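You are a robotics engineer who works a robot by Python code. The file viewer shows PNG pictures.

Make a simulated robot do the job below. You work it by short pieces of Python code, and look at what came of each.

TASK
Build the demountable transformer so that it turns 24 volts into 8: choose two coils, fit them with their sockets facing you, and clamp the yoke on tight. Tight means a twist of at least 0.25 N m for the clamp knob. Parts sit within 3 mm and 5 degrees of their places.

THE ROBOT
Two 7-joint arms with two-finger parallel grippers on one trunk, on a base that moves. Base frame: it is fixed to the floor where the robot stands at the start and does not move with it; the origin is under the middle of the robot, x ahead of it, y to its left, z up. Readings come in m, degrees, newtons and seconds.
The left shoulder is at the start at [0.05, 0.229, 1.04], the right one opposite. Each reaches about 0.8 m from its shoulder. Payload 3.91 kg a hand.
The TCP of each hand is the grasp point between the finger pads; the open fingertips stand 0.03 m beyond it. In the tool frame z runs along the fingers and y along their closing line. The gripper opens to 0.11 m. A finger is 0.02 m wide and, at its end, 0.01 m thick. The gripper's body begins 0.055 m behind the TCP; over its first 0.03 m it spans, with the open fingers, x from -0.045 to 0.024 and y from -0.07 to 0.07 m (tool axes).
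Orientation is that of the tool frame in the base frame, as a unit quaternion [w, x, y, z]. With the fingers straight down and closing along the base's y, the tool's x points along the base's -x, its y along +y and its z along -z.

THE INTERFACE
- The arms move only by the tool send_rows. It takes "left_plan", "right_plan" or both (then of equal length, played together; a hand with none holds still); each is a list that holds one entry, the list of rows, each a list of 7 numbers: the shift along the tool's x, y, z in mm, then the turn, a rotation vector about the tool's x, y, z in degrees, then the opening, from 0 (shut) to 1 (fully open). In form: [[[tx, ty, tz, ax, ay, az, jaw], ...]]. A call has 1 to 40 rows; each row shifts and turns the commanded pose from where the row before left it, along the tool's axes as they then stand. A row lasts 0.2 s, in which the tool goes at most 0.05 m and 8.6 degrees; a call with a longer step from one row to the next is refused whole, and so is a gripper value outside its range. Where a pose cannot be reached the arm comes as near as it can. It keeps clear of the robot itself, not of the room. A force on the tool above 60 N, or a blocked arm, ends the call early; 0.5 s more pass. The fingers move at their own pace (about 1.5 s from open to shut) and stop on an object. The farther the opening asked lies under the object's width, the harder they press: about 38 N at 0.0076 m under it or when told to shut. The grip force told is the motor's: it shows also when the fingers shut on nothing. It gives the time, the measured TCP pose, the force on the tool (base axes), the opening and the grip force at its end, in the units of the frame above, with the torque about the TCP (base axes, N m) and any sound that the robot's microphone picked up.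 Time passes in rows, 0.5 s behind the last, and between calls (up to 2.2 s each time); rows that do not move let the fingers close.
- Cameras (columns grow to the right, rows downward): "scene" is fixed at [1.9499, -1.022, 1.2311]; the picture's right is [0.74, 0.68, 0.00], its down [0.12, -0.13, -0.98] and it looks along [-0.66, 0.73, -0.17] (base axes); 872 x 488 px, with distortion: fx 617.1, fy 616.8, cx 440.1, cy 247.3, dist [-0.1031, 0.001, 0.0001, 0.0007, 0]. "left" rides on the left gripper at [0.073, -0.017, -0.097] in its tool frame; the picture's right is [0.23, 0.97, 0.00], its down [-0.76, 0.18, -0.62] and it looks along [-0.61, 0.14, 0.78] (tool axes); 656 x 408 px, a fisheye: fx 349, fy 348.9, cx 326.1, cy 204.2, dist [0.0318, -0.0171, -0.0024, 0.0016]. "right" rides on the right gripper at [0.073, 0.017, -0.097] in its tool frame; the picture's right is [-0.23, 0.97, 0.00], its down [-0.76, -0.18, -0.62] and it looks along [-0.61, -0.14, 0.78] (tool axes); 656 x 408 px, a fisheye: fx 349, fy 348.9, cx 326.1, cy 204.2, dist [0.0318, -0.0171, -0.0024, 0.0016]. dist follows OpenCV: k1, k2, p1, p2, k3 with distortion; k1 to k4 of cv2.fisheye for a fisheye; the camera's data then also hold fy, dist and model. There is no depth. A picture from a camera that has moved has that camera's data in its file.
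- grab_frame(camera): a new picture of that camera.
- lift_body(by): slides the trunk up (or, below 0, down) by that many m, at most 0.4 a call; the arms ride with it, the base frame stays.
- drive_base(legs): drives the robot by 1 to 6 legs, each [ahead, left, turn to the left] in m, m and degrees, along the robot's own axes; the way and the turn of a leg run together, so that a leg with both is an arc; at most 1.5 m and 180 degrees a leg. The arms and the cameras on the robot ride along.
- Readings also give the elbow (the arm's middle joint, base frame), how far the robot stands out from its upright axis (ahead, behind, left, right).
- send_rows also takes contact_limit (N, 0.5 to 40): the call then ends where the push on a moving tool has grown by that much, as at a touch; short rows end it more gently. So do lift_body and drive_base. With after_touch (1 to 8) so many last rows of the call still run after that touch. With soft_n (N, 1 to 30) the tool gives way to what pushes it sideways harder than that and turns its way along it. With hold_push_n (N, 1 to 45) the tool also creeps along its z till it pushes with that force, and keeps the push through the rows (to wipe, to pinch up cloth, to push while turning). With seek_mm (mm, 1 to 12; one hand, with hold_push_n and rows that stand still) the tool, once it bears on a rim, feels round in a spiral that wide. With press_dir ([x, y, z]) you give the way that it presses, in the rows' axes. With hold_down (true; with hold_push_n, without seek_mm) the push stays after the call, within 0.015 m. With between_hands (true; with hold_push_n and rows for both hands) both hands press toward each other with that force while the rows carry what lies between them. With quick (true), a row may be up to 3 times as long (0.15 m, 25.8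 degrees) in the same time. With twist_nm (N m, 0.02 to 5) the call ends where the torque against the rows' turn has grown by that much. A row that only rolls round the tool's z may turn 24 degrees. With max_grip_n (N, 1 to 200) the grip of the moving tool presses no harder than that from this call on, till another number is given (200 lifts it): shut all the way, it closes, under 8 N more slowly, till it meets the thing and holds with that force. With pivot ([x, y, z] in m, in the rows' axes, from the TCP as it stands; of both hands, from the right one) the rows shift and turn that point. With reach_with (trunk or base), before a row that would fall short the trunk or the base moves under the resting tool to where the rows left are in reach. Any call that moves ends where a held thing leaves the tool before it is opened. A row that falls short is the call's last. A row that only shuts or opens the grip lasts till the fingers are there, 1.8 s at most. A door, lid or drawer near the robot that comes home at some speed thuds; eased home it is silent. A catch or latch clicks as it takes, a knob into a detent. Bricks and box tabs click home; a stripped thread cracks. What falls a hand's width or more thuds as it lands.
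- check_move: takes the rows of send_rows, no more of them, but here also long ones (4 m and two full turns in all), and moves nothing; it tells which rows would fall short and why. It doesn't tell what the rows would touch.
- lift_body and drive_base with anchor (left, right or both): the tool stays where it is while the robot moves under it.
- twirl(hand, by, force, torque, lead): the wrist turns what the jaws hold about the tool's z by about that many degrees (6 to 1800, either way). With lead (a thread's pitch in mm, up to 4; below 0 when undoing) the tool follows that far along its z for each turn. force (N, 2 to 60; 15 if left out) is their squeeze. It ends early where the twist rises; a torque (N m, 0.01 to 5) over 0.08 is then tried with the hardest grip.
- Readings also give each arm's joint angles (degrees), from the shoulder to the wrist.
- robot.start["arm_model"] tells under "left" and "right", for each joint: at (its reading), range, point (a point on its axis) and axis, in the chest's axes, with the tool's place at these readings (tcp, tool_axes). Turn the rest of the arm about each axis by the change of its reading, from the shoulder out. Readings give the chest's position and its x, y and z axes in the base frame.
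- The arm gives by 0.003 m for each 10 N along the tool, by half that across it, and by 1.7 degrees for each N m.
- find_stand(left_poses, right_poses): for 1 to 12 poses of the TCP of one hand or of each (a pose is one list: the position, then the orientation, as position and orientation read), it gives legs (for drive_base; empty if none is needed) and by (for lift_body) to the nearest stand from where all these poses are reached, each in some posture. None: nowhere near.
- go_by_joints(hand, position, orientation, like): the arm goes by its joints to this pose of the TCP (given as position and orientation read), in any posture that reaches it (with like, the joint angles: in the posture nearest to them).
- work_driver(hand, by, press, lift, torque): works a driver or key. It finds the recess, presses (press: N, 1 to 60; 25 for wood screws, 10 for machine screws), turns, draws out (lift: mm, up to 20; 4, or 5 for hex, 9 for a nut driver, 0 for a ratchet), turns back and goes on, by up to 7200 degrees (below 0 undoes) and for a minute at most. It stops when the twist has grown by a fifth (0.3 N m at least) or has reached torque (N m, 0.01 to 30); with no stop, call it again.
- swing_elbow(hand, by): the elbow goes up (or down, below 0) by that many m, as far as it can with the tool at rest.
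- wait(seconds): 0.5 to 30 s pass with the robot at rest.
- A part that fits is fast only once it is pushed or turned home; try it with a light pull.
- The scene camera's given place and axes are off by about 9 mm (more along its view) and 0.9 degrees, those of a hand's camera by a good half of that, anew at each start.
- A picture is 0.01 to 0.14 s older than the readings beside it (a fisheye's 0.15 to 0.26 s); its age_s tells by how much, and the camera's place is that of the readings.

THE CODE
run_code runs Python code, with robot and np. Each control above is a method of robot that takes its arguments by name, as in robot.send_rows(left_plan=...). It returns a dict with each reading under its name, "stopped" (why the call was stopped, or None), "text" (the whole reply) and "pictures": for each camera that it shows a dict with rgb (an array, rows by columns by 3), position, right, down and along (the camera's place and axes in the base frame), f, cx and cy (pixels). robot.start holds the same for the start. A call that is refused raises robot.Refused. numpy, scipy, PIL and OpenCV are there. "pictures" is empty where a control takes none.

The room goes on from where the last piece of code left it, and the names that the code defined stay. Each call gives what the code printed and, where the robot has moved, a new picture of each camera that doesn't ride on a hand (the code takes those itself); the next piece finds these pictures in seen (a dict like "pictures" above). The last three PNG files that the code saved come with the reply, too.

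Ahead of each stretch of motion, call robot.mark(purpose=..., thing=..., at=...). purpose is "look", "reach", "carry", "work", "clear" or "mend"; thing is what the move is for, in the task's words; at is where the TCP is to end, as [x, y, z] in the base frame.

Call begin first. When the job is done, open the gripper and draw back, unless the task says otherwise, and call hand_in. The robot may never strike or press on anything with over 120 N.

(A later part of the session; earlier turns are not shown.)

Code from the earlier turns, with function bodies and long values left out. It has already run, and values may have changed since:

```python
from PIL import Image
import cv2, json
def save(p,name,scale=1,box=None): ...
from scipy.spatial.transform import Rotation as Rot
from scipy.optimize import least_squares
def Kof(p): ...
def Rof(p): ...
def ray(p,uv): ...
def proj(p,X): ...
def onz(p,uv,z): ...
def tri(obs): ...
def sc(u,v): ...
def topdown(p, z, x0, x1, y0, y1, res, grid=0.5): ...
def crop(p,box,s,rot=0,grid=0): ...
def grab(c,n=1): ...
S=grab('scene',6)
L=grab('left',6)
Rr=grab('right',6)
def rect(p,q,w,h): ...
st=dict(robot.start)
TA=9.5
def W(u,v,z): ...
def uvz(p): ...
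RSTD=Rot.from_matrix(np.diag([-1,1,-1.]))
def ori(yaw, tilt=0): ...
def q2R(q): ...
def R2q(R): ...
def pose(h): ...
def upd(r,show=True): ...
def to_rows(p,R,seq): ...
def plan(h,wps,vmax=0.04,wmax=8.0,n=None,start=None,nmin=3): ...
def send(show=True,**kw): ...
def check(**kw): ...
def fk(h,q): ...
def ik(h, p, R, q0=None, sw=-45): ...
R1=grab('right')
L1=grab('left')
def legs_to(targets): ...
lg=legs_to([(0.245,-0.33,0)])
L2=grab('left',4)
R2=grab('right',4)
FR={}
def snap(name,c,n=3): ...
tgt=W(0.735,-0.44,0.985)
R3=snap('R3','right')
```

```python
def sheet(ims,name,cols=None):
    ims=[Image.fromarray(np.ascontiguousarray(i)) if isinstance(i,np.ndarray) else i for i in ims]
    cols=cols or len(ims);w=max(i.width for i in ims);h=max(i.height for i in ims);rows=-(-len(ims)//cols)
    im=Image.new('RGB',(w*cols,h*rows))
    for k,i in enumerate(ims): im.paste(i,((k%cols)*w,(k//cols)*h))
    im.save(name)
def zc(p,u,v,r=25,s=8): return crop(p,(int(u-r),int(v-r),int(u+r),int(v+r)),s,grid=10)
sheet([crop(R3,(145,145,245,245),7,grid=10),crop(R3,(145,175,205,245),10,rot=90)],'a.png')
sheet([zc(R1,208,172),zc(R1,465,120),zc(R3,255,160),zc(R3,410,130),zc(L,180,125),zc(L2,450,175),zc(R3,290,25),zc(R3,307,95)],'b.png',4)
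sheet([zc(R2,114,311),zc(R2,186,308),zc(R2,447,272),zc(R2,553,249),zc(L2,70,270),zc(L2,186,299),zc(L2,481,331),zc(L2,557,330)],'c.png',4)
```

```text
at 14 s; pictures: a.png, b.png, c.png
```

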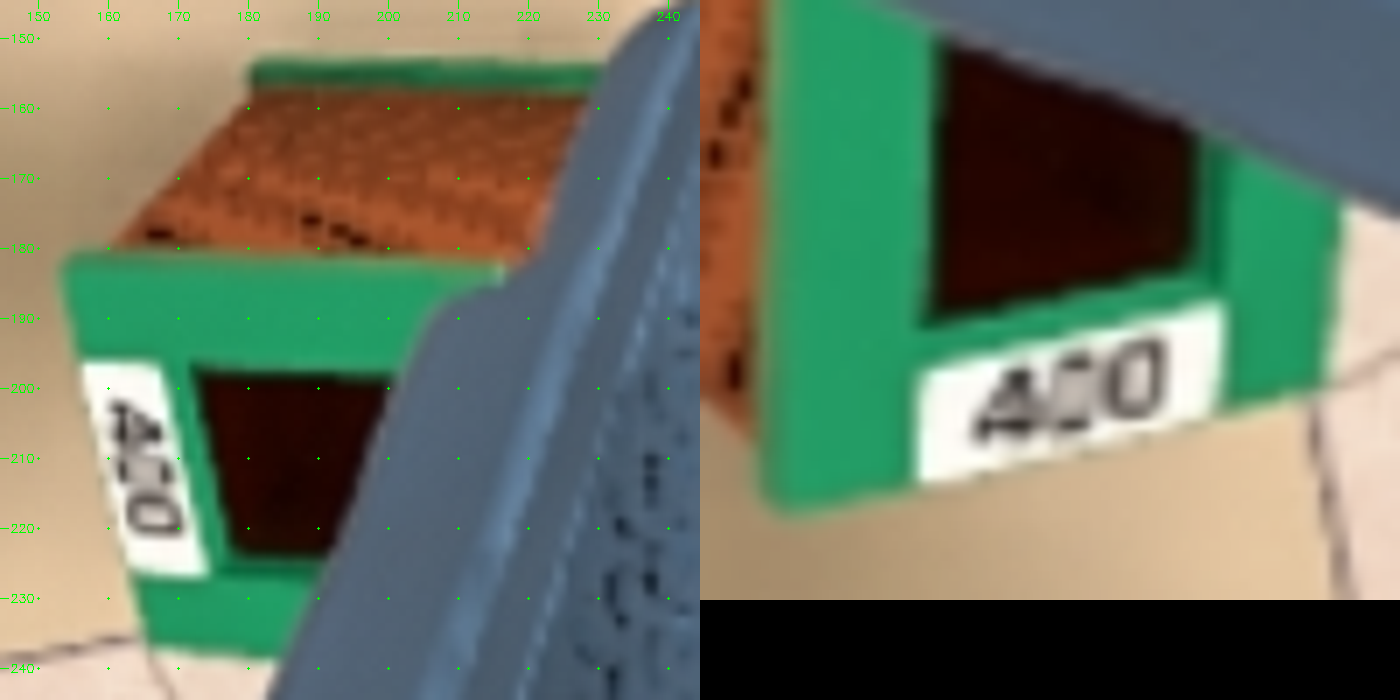

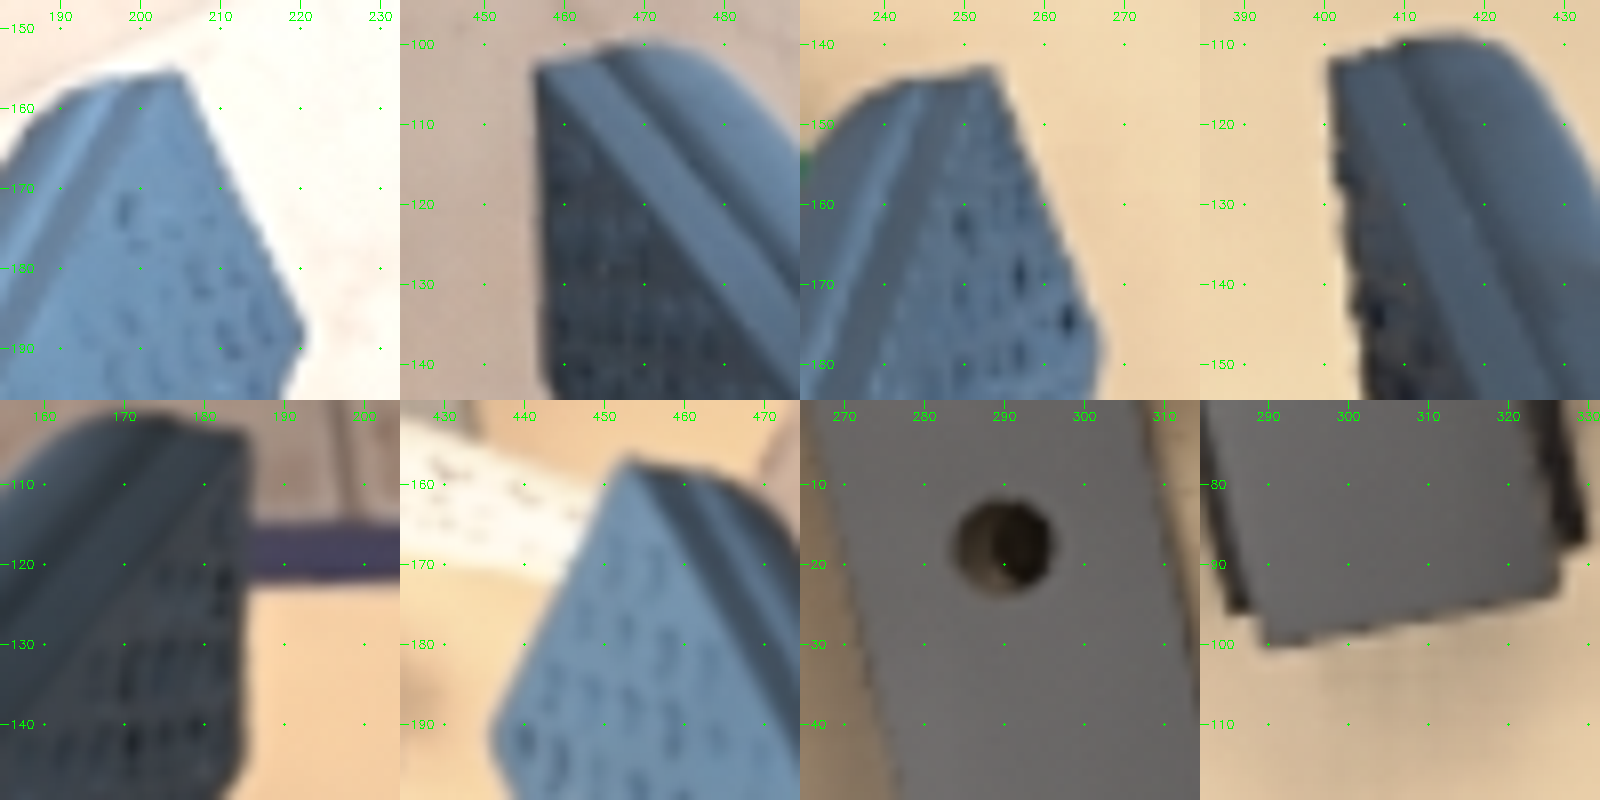

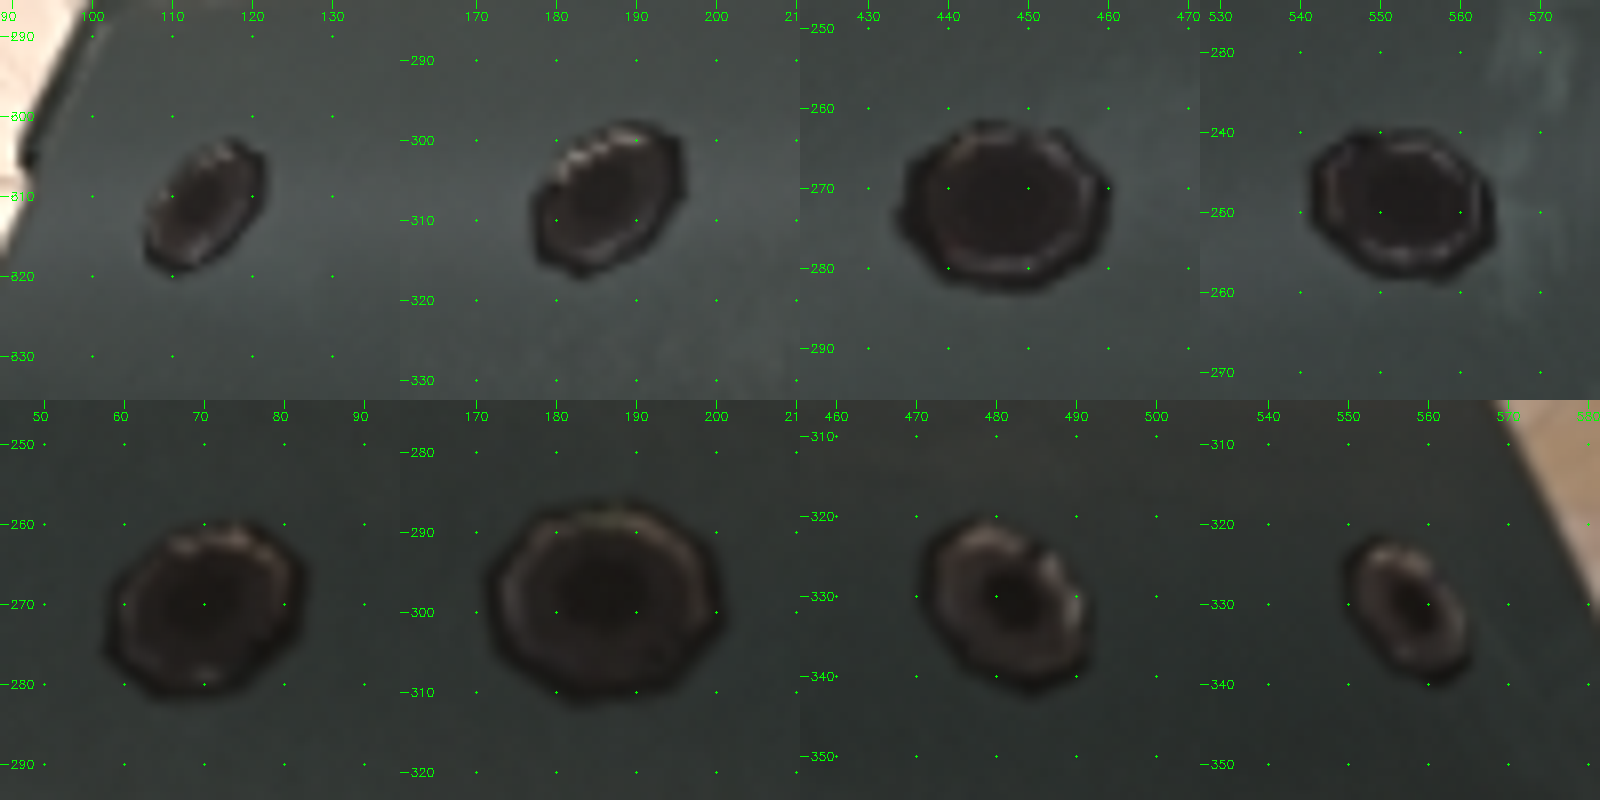

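```python
def views(X,names,r=25,s=8):
    ims=[]
    for n in names:
        p=cal(n) if 'cal' in globals() else FR[n];uv=proj(p,X)
        if 0<=uv[0]<p['rgb'].shape[1] and 0<=uv[1]<p['rgb'].shape[0]:
            a=np.array(zc(p,uv[0],uv[1],r,s));cv2.putText(a,n,(a.shape[1]-50,a.shape[0]-10),0,0.7,(255,255,0),2);ims.append(a)
    return ims
sheet(views(W(0.665,-0.305,0.86),['S','L0','L1','R0'])+views(W(0.785,-0.525,0.865),['S','L1','L2'])+[zc(R2,388,32,40,5)]+views(W(0.745,-0.34,0.80),['R2','R3','L2'])+views(W(0.735,-0.425,0.837),['L1']),'a.png',4)
sheet(views(W(0.614,0.163,0.795),['L0','L1','L2','R1','R2','R3'])+views(W(0.617,-0.60,0.795),['L1','R2','R3'])+views(W(0.782,0.076,0.80),['L0','L1','L2','R2'])+views(W(1.21,0.163,0.795),['S','L2']),'b.png',4)
```

```text
at 14 s; pictures: a.png, b.png
```

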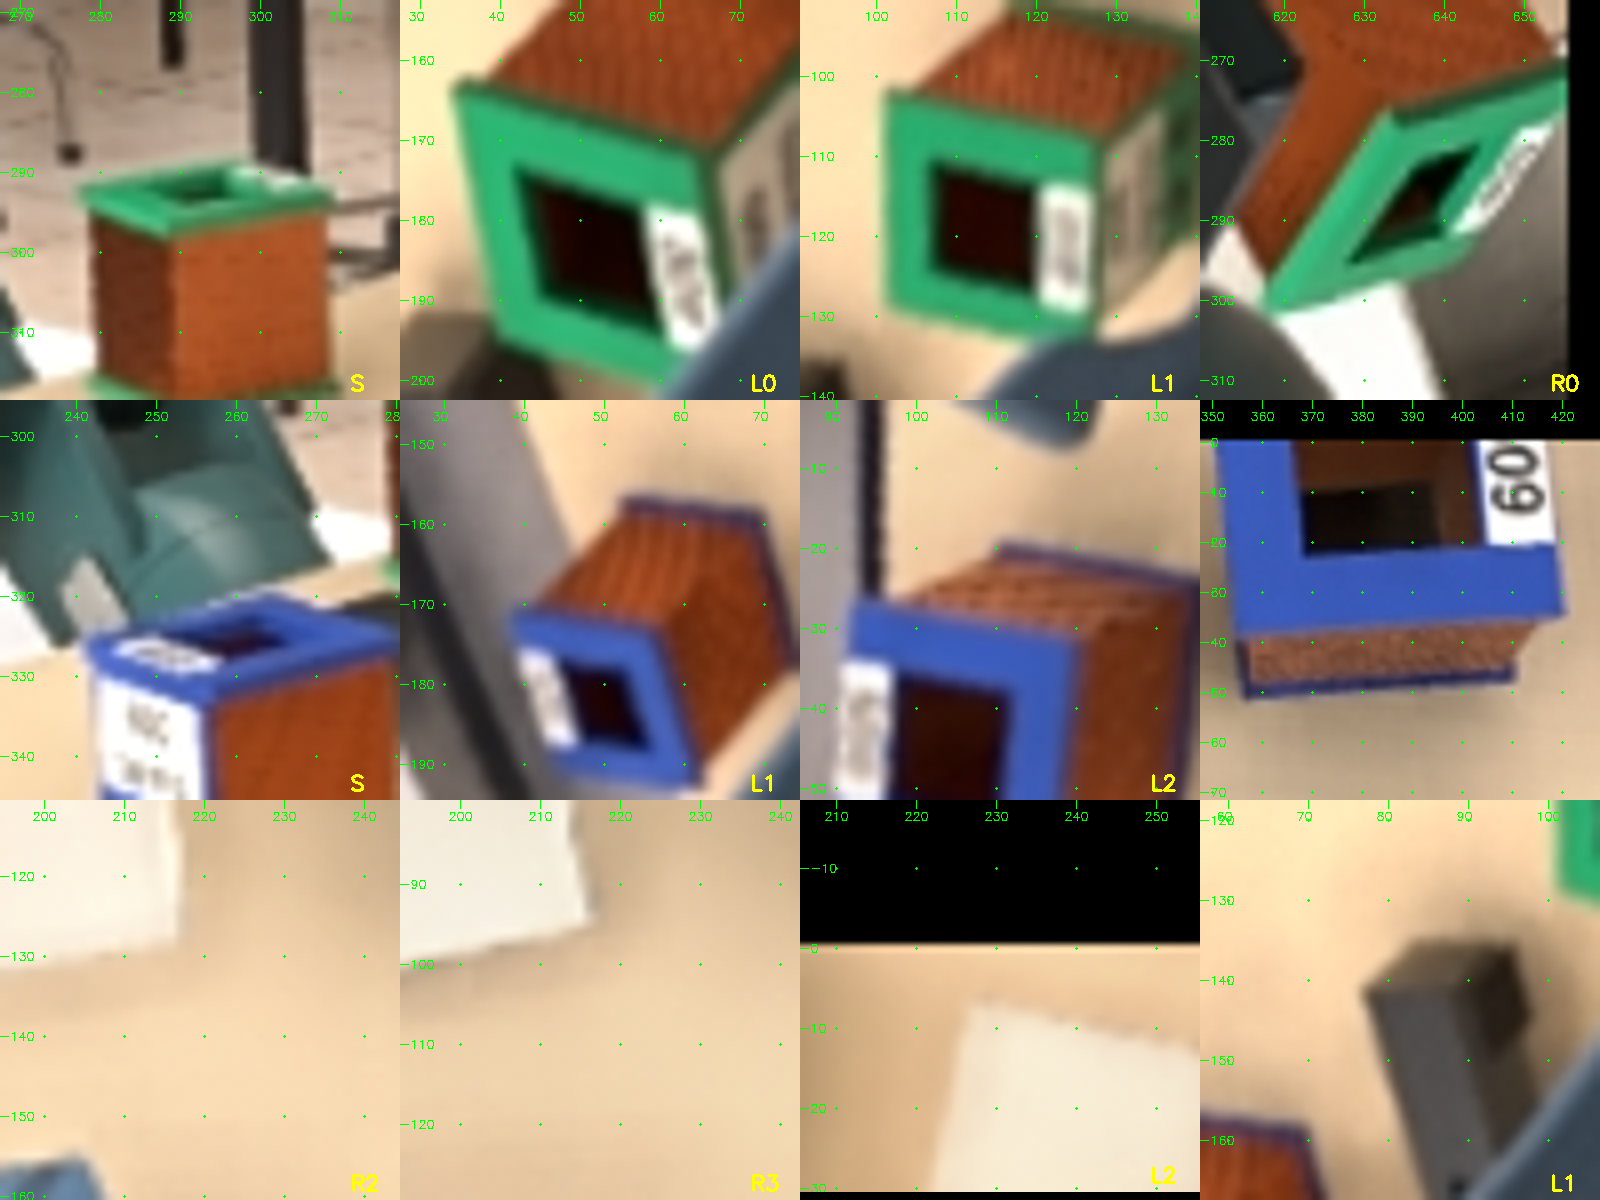

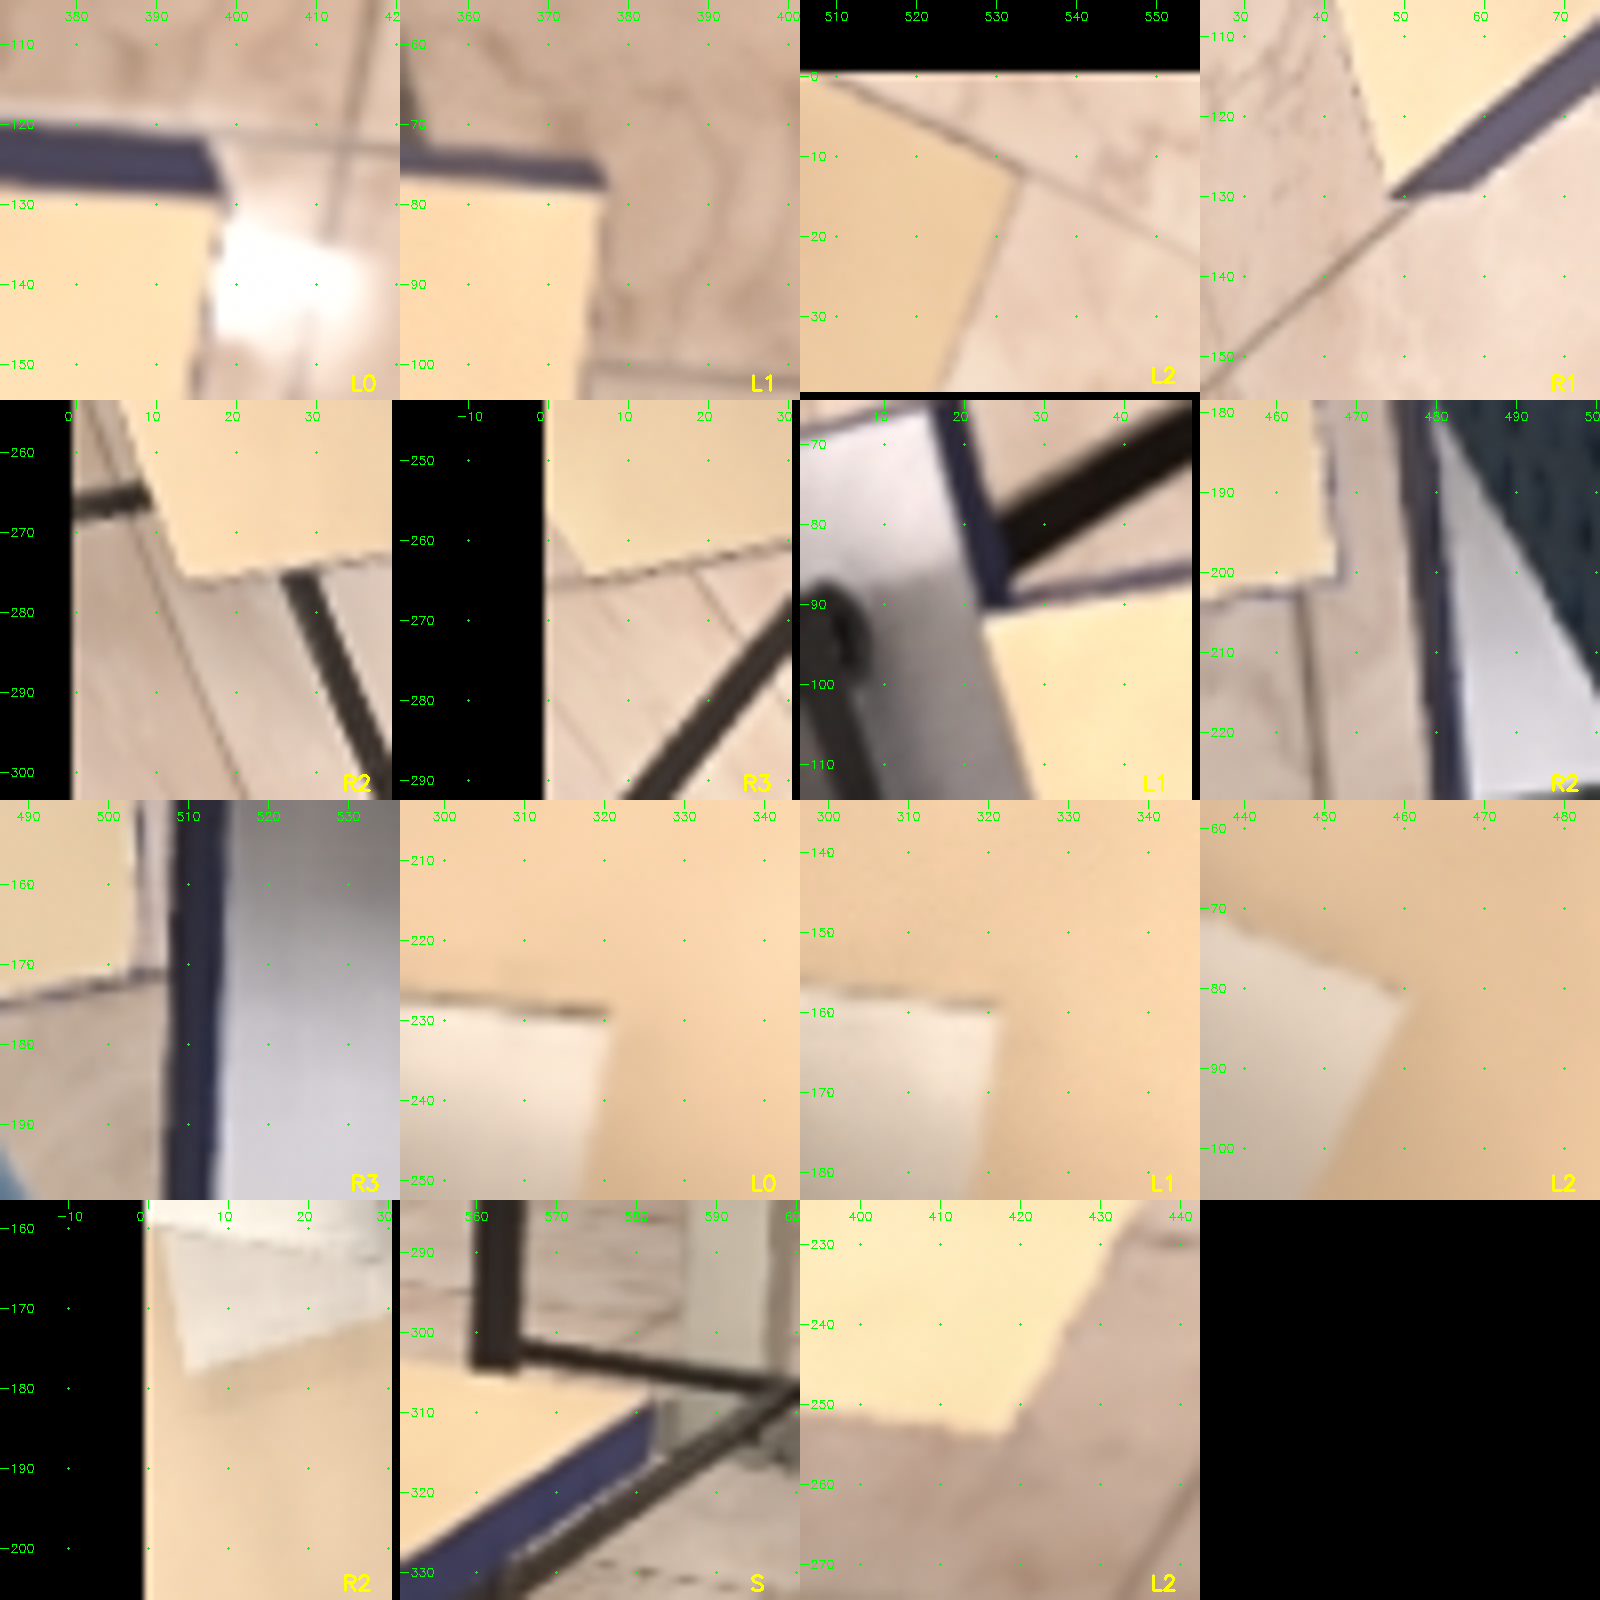

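```python
p,R=R3['tcp'];print(R.inv().apply(R3['position']-p),(R.inv().as_matrix()@Rof(R3)).T)
def nomcam(h):
    s=1 if h=='right' else -1
    d=dict(FR['R3']);d.update(position=np.array([0.0733,0.0172*s,-0.0972]),right=np.array([-0.228*s,0.9737,0]),down=np.array([-0.7615,-0.1783*s,-0.6232]),along=np.array([-0.6068,-0.1421*s,0.782]));return d
NOM={h:nomcam(h) for h in ['left','right']}
def adj(p,x):
    R=Rof(p);q=dict(p);q['position']=p['position']+R@x[:3]*1e-3
    R=R@Rot.from_rotvec(x[3:],degrees=True).as_matrix();q['right'],q['down'],q['along']=R.T;return q
OBS={
'tBL':{'L0':(398.2,129.4),'L1':(377.2,78.4),'L2':(533.2,12.2),'R1':(48,130.3),'R2':(13.7,276.2),'R3':(5.3,265.2)},
'tBR':{'L1':(22.3,91.8),'R2':(467.8,201),'R3':(504,171.4)},
'tFL':{'S':(582.3,308.3),'L2':(418.5,253.8)},
'plL':{'L0':(321,229.5),'L1':(321.5,160),'L2':(460.3,81.2),'R2':(5,178)},
'plR':{'R2':(217.3,128.3),'R3':(216.3,94.8),'L2':(226.8,6.8)},
'gBR':{'L0':(34,164),'L1':(101,102),'R0':(633.5,278.3),'S':(277,291.8)},
'gBL':{'L0':(64.3,172),'L1':(126.8,108.5),'R3':(165.8,237.3),'S':(298,288.7)},
'gFR':{'L0':(39.8,195.2),'L1':(101.5,129),'R0':(619,302),'S':(288,296)},
'gFL':{'R3':(153,182.3),'S':(309.3,292.5),'L1':(126,133.8)},
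'bBR':{'L1':(38,171.5),'L2':(91.7,26.5),'R2':(420.5,34.3),'S':(241,325.3)},
'bBL':{'L1':(56,173.7),'L2':(120,31.5),'R2':(354.3,38.6),'S':(264,319.7)},
'bFL':{'L1':(61,193),'L2':(116.5,63),'S':(280.7,324.7)},
'bbot':{'R2':(356,51.6),'L2':(137,24),'L1':(70,158.3)},
'yh':{'L2':(170.2,31.3),'R2':(274.3,62.5),'R3':(289.7,18),'S':(293.5,325.2)},
'yBR':{'L1':(76.8,141),'R2':(301,123.4),'R3':(326.8,94)},
'yBL':{'L1':(87.5,141.2),'R2':(271,128.8),'R3':(289.2,100.7)},
'yFL':{'L2':(175.7,67.8),'R2':(249.7,6.8),'S':(318.7,329.3)},
'yFR':{'L2':(159.7,65.7),'S':(309,332.3),'R2':(278,-0.5)},
'rod':{'L2':(264.2,239.5),'S':(465.3,267.7)},
'knob':{'L2':(414.7,194.3),'S':(501.5,298.8)},
'signR':{'L2':(157,81.5),'S':(317,212.8)},
}
FING=[('right',0.11,-1,1,(204.8,154.7)),('right',0.11,-1,-1,(221.3,188.3)),('right',0.11,1,1,(456,102.6)),('right',0.11,1,-1,(457,141.5)),
('right',0.0618,-1,1,(253.8,142.4)),('right',0.0618,-1,-1,(267.7,177.3)),('right',0.0618,1,1,(400.3,112)),
('left',0.11,-1,1,(185.8,103.7)),('left',0.11,-1,-1,(185.4,144.5)),('left',0.11,1,1,(452.6,156.3)),('left',0.11,1,-1,(435.2,191.3))]
SCR=[('right',-1,1,(114.2,311.5)),('right',-1,0,(186.5,307.5)),('right',1,0,(447,272.4)),('right',1,1,(552.7,249.2)),
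('left',-1,1,(70.2,270.8)),('left',-1,0,(186.2,298.8)),('left',1,0,(481.3,331.2)),('left',1,1,(557.4,330.8))]
CAL={};DF={};PT={}
def fastproj(c,p):
    k=p['dist']
    if p['model']=='fisheye':
        r=np.hypot(c[:,0],c[:,1]);th=np.arctan2(r,c[:,2]);s=th*(1+k[0]*th**2+k[1]*th**4+k[2]*th**6+k[3]*th**8)/r
        return np.c_[p['f']*c[:,0]*s+p['cx'],p['fy']*c[:,1]*s+p['cy']]
    x=c[:,0]/c[:,2];y=c[:,1]/c[:,2];r2=x*x+y*y;s=1+k[0]*r2+k[1]*r2*r2
    return np.c_[p['f']*(x*s+2*k[2]*x*y+k[3]*(r2+2*x*x))+p['cx'],p['fy']*(y*s+k[2]*(r2+2*y*y)+2*k[3]*x*y)+p['cy']]
def BA(show=True):
    names=list(OBS);frs=sorted({f for o in OBS.values() for f in o});cams=['left','right','scene']
    X0=np.array([tri([(FR[f],uv) for f,uv in OBS[n].items()])[0] for n in names])
    byf={f:([i for i,n in enumerate(names) if f in OBS[n]],np.array([OBS[n][f] for n in names if f in OBS[n]]),Rof(FR[f])) for f in frs}
    RN={h:Rof(NOM[h]) for h in NOM}
    nf=len(frs)
    def pj(p,R,x,X): return fastproj(((X-p['position'])@R-x[:3]*1e-3)@cv2.Rodrigues(np.radians(x[3:]))[0],p)
    def un(x): return {c:x[6*i:6*i+6] for i,c in enumerate(cams)},{f:x[18+6*i:24+6*i] for i,f in enumerate(frs)},x[18+6*nf:26+6*nf],x[26+6*nf:].reshape(-1,3)*1e-3
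    def res(x,det=False):
        C,D,g,X=un(x);r=[];d={}
        for f in frs:
            i,uv,R=byf[f];e=pj(FR[f],R,C[FR[f]['cam']]+D[f],X[i])-uv;r.append(e.ravel()/0.5);d[f]={names[k]:tuple(e[j].round(1)) for j,k in enumerate(i) if np.abs(e[j]).max()>0.8}
            r.append(D[f]/np.array([.6,.6,.6,.12,.12,.12]))
        for h in NOM:
            Xt=[[sx*g[0],sy*(w*500+g[1]),g[2]] for hh,w,sy,sx,uv in FING if hh==h]+[[g[3],sy*g[4+k],g[6+k]] for hh,sy,k,uv in SCR if hh==h]
            uv=[o[-1] for o in FING+SCR if o[0]==h]
            e=pj(NOM[h],RN[h],C[h],np.array(Xt)*1e-3)-uv;r.append(e.ravel()/0.5);d[h]=e.round(1).tolist()
            r.append(C[h]/np.array([3,3,3,.35,.35,.35]))
        r.append(C['scene']/np.array([6,6,10,.6,.6,.6]))
        r.append([(g[0]-10)/1,g[1]/0.5,(g[2]-30)/1,(g[3]-24)/3])
        return d if det else np.concatenate(r)
    x0=np.r_[np.zeros(18+6*nf),[10,0,30,24,28,50,-62,-62],X0.ravel()*1000]
    s=least_squares(res,x0,loss='soft_l1',f_scale=2);C,D,g,X=un(s.x)
    sd=np.sqrt(np.diag(np.linalg.inv(s.jac.T@s.jac)));Cs,_,_,Xs=un(sd)
    CAL.update(C);DF.clear();DF.update(D);PT.update(dict(zip(names,X)))
    for c in cams: print(c,C[c].round(2),Cs[c].round(2))
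    print('g',g.round(1),'cost',s.cost)
    if show:
        for n,x,e in zip(names,X,Xs): print(n,uvz(x),(e*1000).round(1))
    for k,v in res(s.x,True).items():
        if v: print(k,{a:[float(t) for t in b] for a,b in v.items()} if isinstance(v,dict) else np.abs(v).max())
def cal(n): return adj(FR[n],CAL[FR[n]['cam']]+DF.get(n,np.zeros(6)))
BA()
```

```text
[ 0.0729  0.0185 -0.0962] [[-0.2279  0.9737 -0.0019]
 [-0.7614 -0.1794 -0.623 ]
 [-0.6069 -0.1405  0.7822]]
left [ 1.88  1.54  7.   -0.21  0.2   0.45] [0.21 0.66 0.99 0.11 0.08 0.06]
right [-1.74  3.77 -1.51 -0.24 -0.02  0.01] [0.23 0.67 1.02 0.11 0.09 0.06]
scene [-4.72  0.56 28.24 -0.03  0.24 -0.56] [4.38 4.76 5.59 0.22 0.2  0.26]
g [  9.5   0.6  30.3  23.1  25.1  45.7 -63.4 -63.4] cost 33.50288703093022
tBL [0.6154 0.1679 0.7984] [0.9 1.  1.8]
tBR [ 0.6192 -0.5881  0.7987] [0.9 1.1 2.1]
tFL [1.2205 0.1705 0.8021] [2.5 2.8 3.3]
plL [0.7866 0.0807 0.8009] [1.1 1.  1.8]
plR [ 0.7504 -0.3375  0.8029] [0.7 0.8 1.9]
gBR [ 0.6387 -0.3203  0.8617] [1.  0.9 1.6]
gBL [ 0.6526 -0.266   0.8619] [0.8 0.8 1.4]
gFR [ 0.6913 -0.3337  0.8635] [1.  0.9 1.6]
gFL [ 0.7064 -0.2812  0.8619] [0.9 0.9 1.6]
bBR [ 0.7882 -0.5538  0.8642] [0.9 0.8 1.7]
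bBL [ 0.7945 -0.4982  0.8633] [0.8 0.7 1.7]
bFL [ 0.8486 -0.5052  0.8643] [1.2 1.1 1.7]
bbot [ 0.7951 -0.499   0.8006] [1.  0.8 2.3]
yh [ 0.796  -0.4208  0.8329] [0.7 0.6 1.7]
yBR [ 0.7333 -0.4332  0.8306] [0.7 0.6 1.8]
yBL [ 0.7347 -0.4037  0.8307] [0.7 0.6 1.8]
yFL [ 0.8589 -0.4082  0.8322] [0.9 0.8 1.7]
yFR [ 0.8579 -0.4371  0.833 ] [0.9 0.7 1.7]
rod [ 1.0916 -0.2074  0.9579] [2.1 1.2 2.1]
knob [1.0347 0.079  0.8199] [1.8 2.1 2.8]
signR [ 0.7909 -0.3397  1.0653] [1.  0.9 1.7]
L1 {'gFL': [0.5, 1.2]}
S {'signR': [-1.3, 0.0]}
left 0.3
right 0.6
at 14 s; pictures: none, as the robot has not moved
```

```python
def plan2(lw,rw,**k):
    a=plan('left',lw,**k);b=plan('right',rw,**k);n=max(len(a),len(b))
    return dict(left=plan('left',lw,n=n,**k),right=plan('right',rw,n=n,**k))
def ok(**kw):
    r=robot.check_move(**{h+'_plan':[x] for h,x in kw.items()});print(r['text'],[len(x) for x in kw.values()]);return 'fall short' not in r['text']
def brief():
    for h in ['left','right']:
        p,R=pose(h);e=(R*RSTD.inv()).as_euler('ZYX',degrees=True)
        print(h,uvz(p),'yaw/p/r',(e-[TA,0,0]).round(2),'F',uvz(np.array(st[h+'_contact_force'])).round(1),'T',uvz(np.array(st[h+'_ft_torque'])).round(2),'w',st[h+'_gripper_width'],'g',st[h+'_grasp_force'],st[h+'_joint angles'])
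    print('stopped',st['stopped'],'t',st['time'])
    known=('time','left_','right_','trunk','robot x','stands','chest')
    for l in st['text'].split('\n'):
        if not l.startswith(known): print('  >',l)
Ry=ori(180+TA-1.9);yk=W(0.796,-0.4208,0.838)
Rg=ori(TA-15.1)
pl=plan2([(W(0.65,-0.28,1.0),Rg,0.85)],[(W(0.790,-0.422,0.90),Ry,0.52),(yk,Ry,0.52)],vmax=0.032)
if ok(**pl):
    robot.mark(purpose='reach',thing='yoke',at=yk.tolist())
    send(False,**pl);brief()
    R4=snap('R4','right');L4=snap('L4','left');save(R4,'r.png',2);save(L4,'l.png',2)
```

```text
every row is in reach [12, 12]
left [ 0.6502 -0.2795  0.9992] yaw/p/r [-15.    -0.34   0.13] F [-0.1 -0.2 -0.3] T [ 0.    0.   -0.01] w 0.0942 g 0.1 [92.7, 24.9, -102.2, 106.4, -91.1, 78.7, -113.5]
right [ 0.7958 -0.423   0.8373] yaw/p/r [-181.82    0.01   -0.11] F [-0.3  1.2  1.4] T [ 0.    0.02 -0.02] w 0.0586 g 0.0 [60.6, 11.5, -76.1, 54.3, -117.6, 79.1, 43.5]
stopped None t 17.2
  > left joints allow a turn about the tool's z of: [50.0, -280.0]
  > right joints allow a turn about the tool's z of: [140.0, -220.0]
at 17 s; pictures: scene, r.png, l.png
```

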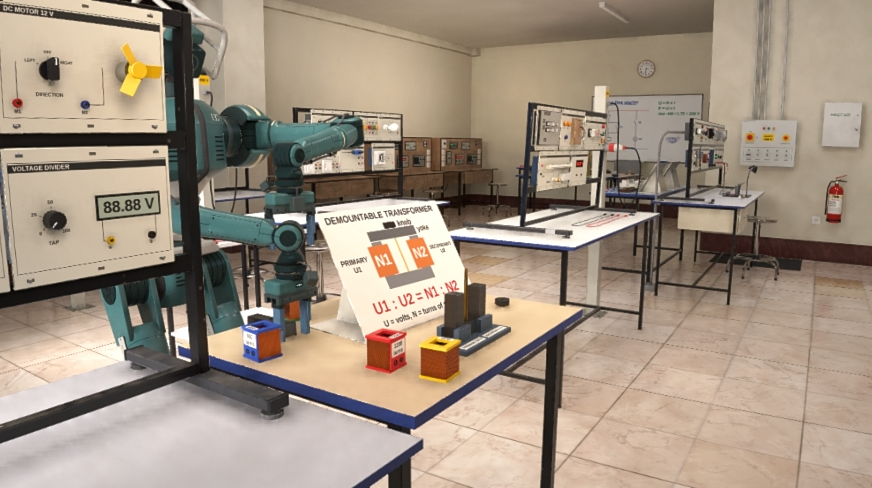

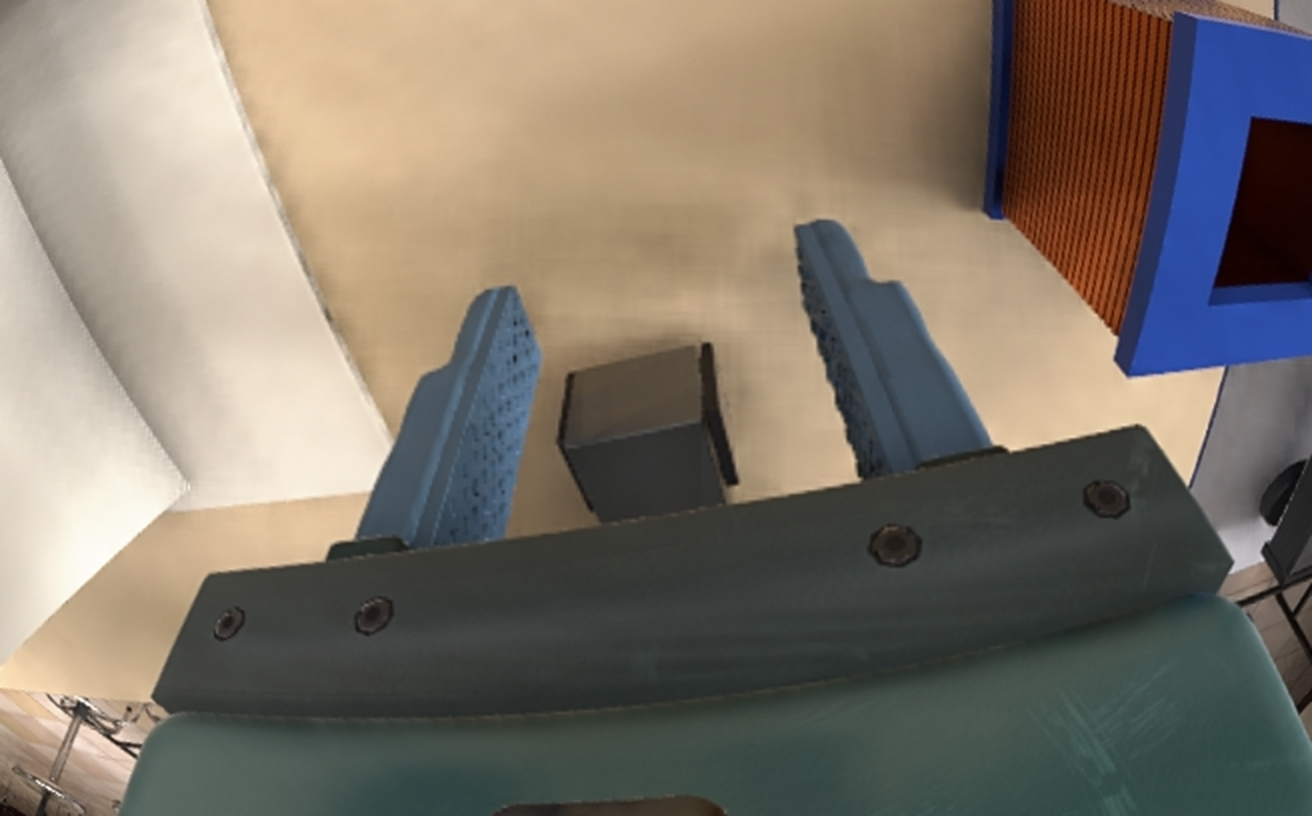

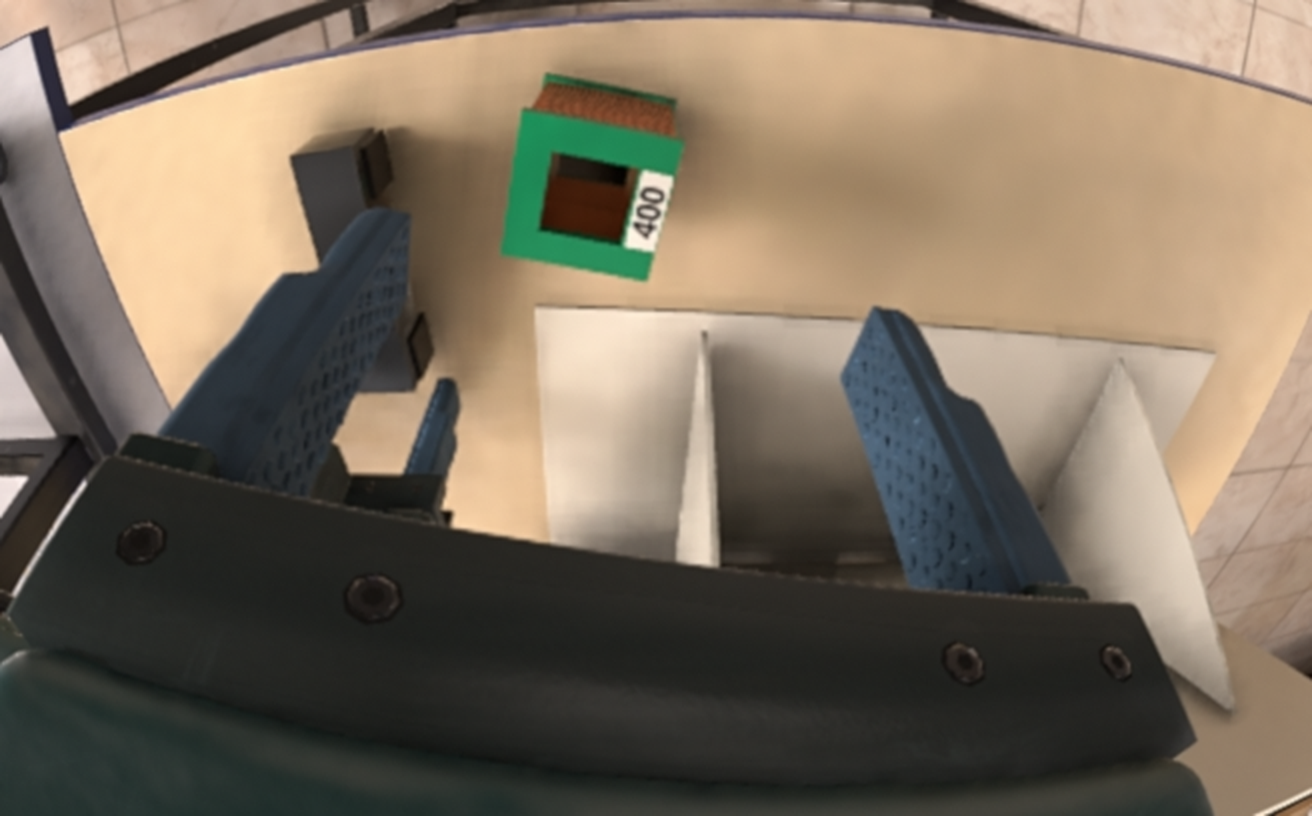

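```python
S4=snap('S4','scene')
sheet([crop(S,(230,270,340,370),7,grid=10),crop(S4,(230,270,340,370),7,grid=10)],'a.png')
sheet([crop(R4,(270,160,380,270),7,grid=10),crop(L4,(130,55,240,205),6,grid=10)],'b.png')
sheet([crop(L4,(240,30,350,145),7,grid=10),crop(R4,(480,0,656,200),4,grid=10)],'c.png')
for uv in [(283,224),(351,209)]: print(uvz(onz(cal('R4'),uv,0.832)))
for uv in [(145,78),(178,73),(206,195)]: print(uvz(onz(cal('L4'),uv,0.832)))
for uv in [(262,54),(341,70),(324,140),(250,127)]: print('g',uvz(onz(cal('L4'),uv,0.862)))
print(st['text'])
```

```text
[ 0.7794 -0.3989  0.832 ]
[ 0.7801 -0.4273  0.832 ]
[ 0.6527 -0.4259  0.832 ]
[ 0.6529 -0.3952  0.832 ]
[ 0.776  -0.3987  0.832 ]
g [ 0.6379 -0.3194  0.862 ]
g [ 0.6523 -0.2673  0.862 ]
g [ 0.7063 -0.2809  0.862 ]
g [ 0.6922 -0.3351  0.862 ]
time: 17.2
left_position: [0.6874, -0.1684, 0.9992]
left_orientation: [0.003, 0.048, 0.999, 0.001]
left_contact_force: [-0.1, -0.2, -0.3]
left_ft_torque: [0.0, 0.0, -0.01]
left_gripper_width: 0.0942
left_grasp_force: 0.1
left_joint angles: [92.7, 24.9, -102.2, 106.4, -91.1, 78.7, -113.5]
left_elbow: [0.5742, 0.1059, 1.2474]
right_position: [0.8547, -0.2859, 0.8373]
right_orientation: [-0.001, 0.998, 0.067, 0.0]
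right_contact_force: [-0.5, 1.1, 1.4]
right_ft_torque: [0.0, 0.02, -0.02]
right_gripper_width: 0.0586
right_grasp_force: 0.0
right_joint angles: [60.6, 11.5, -76.1, 54.3, -117.6, 79.1, 43.5]
right_elbow: [0.6577, -0.5044, 1.0931]
left joints allow a turn about the tool's z of: [50.0, -280.0]
right joints allow a turn about the tool's z of: [140.0, -220.0]
trunk travel left (down, up): [-0.459, 0.044]
robot x, y, heading: [0.2961, -0.2881, 9.3]
stands out: [0.65, 0.295, 0.402, 0.342]
chest position: [0.2962, -0.2885, 1.2397]
chest axes: [[0.9866, 0.1631, 0.0], [-0.1631, 0.9866, 0.0], [0.0, 0.0, 1.0]]
at 17 s; pictures: a.png, b.png, c.png
```

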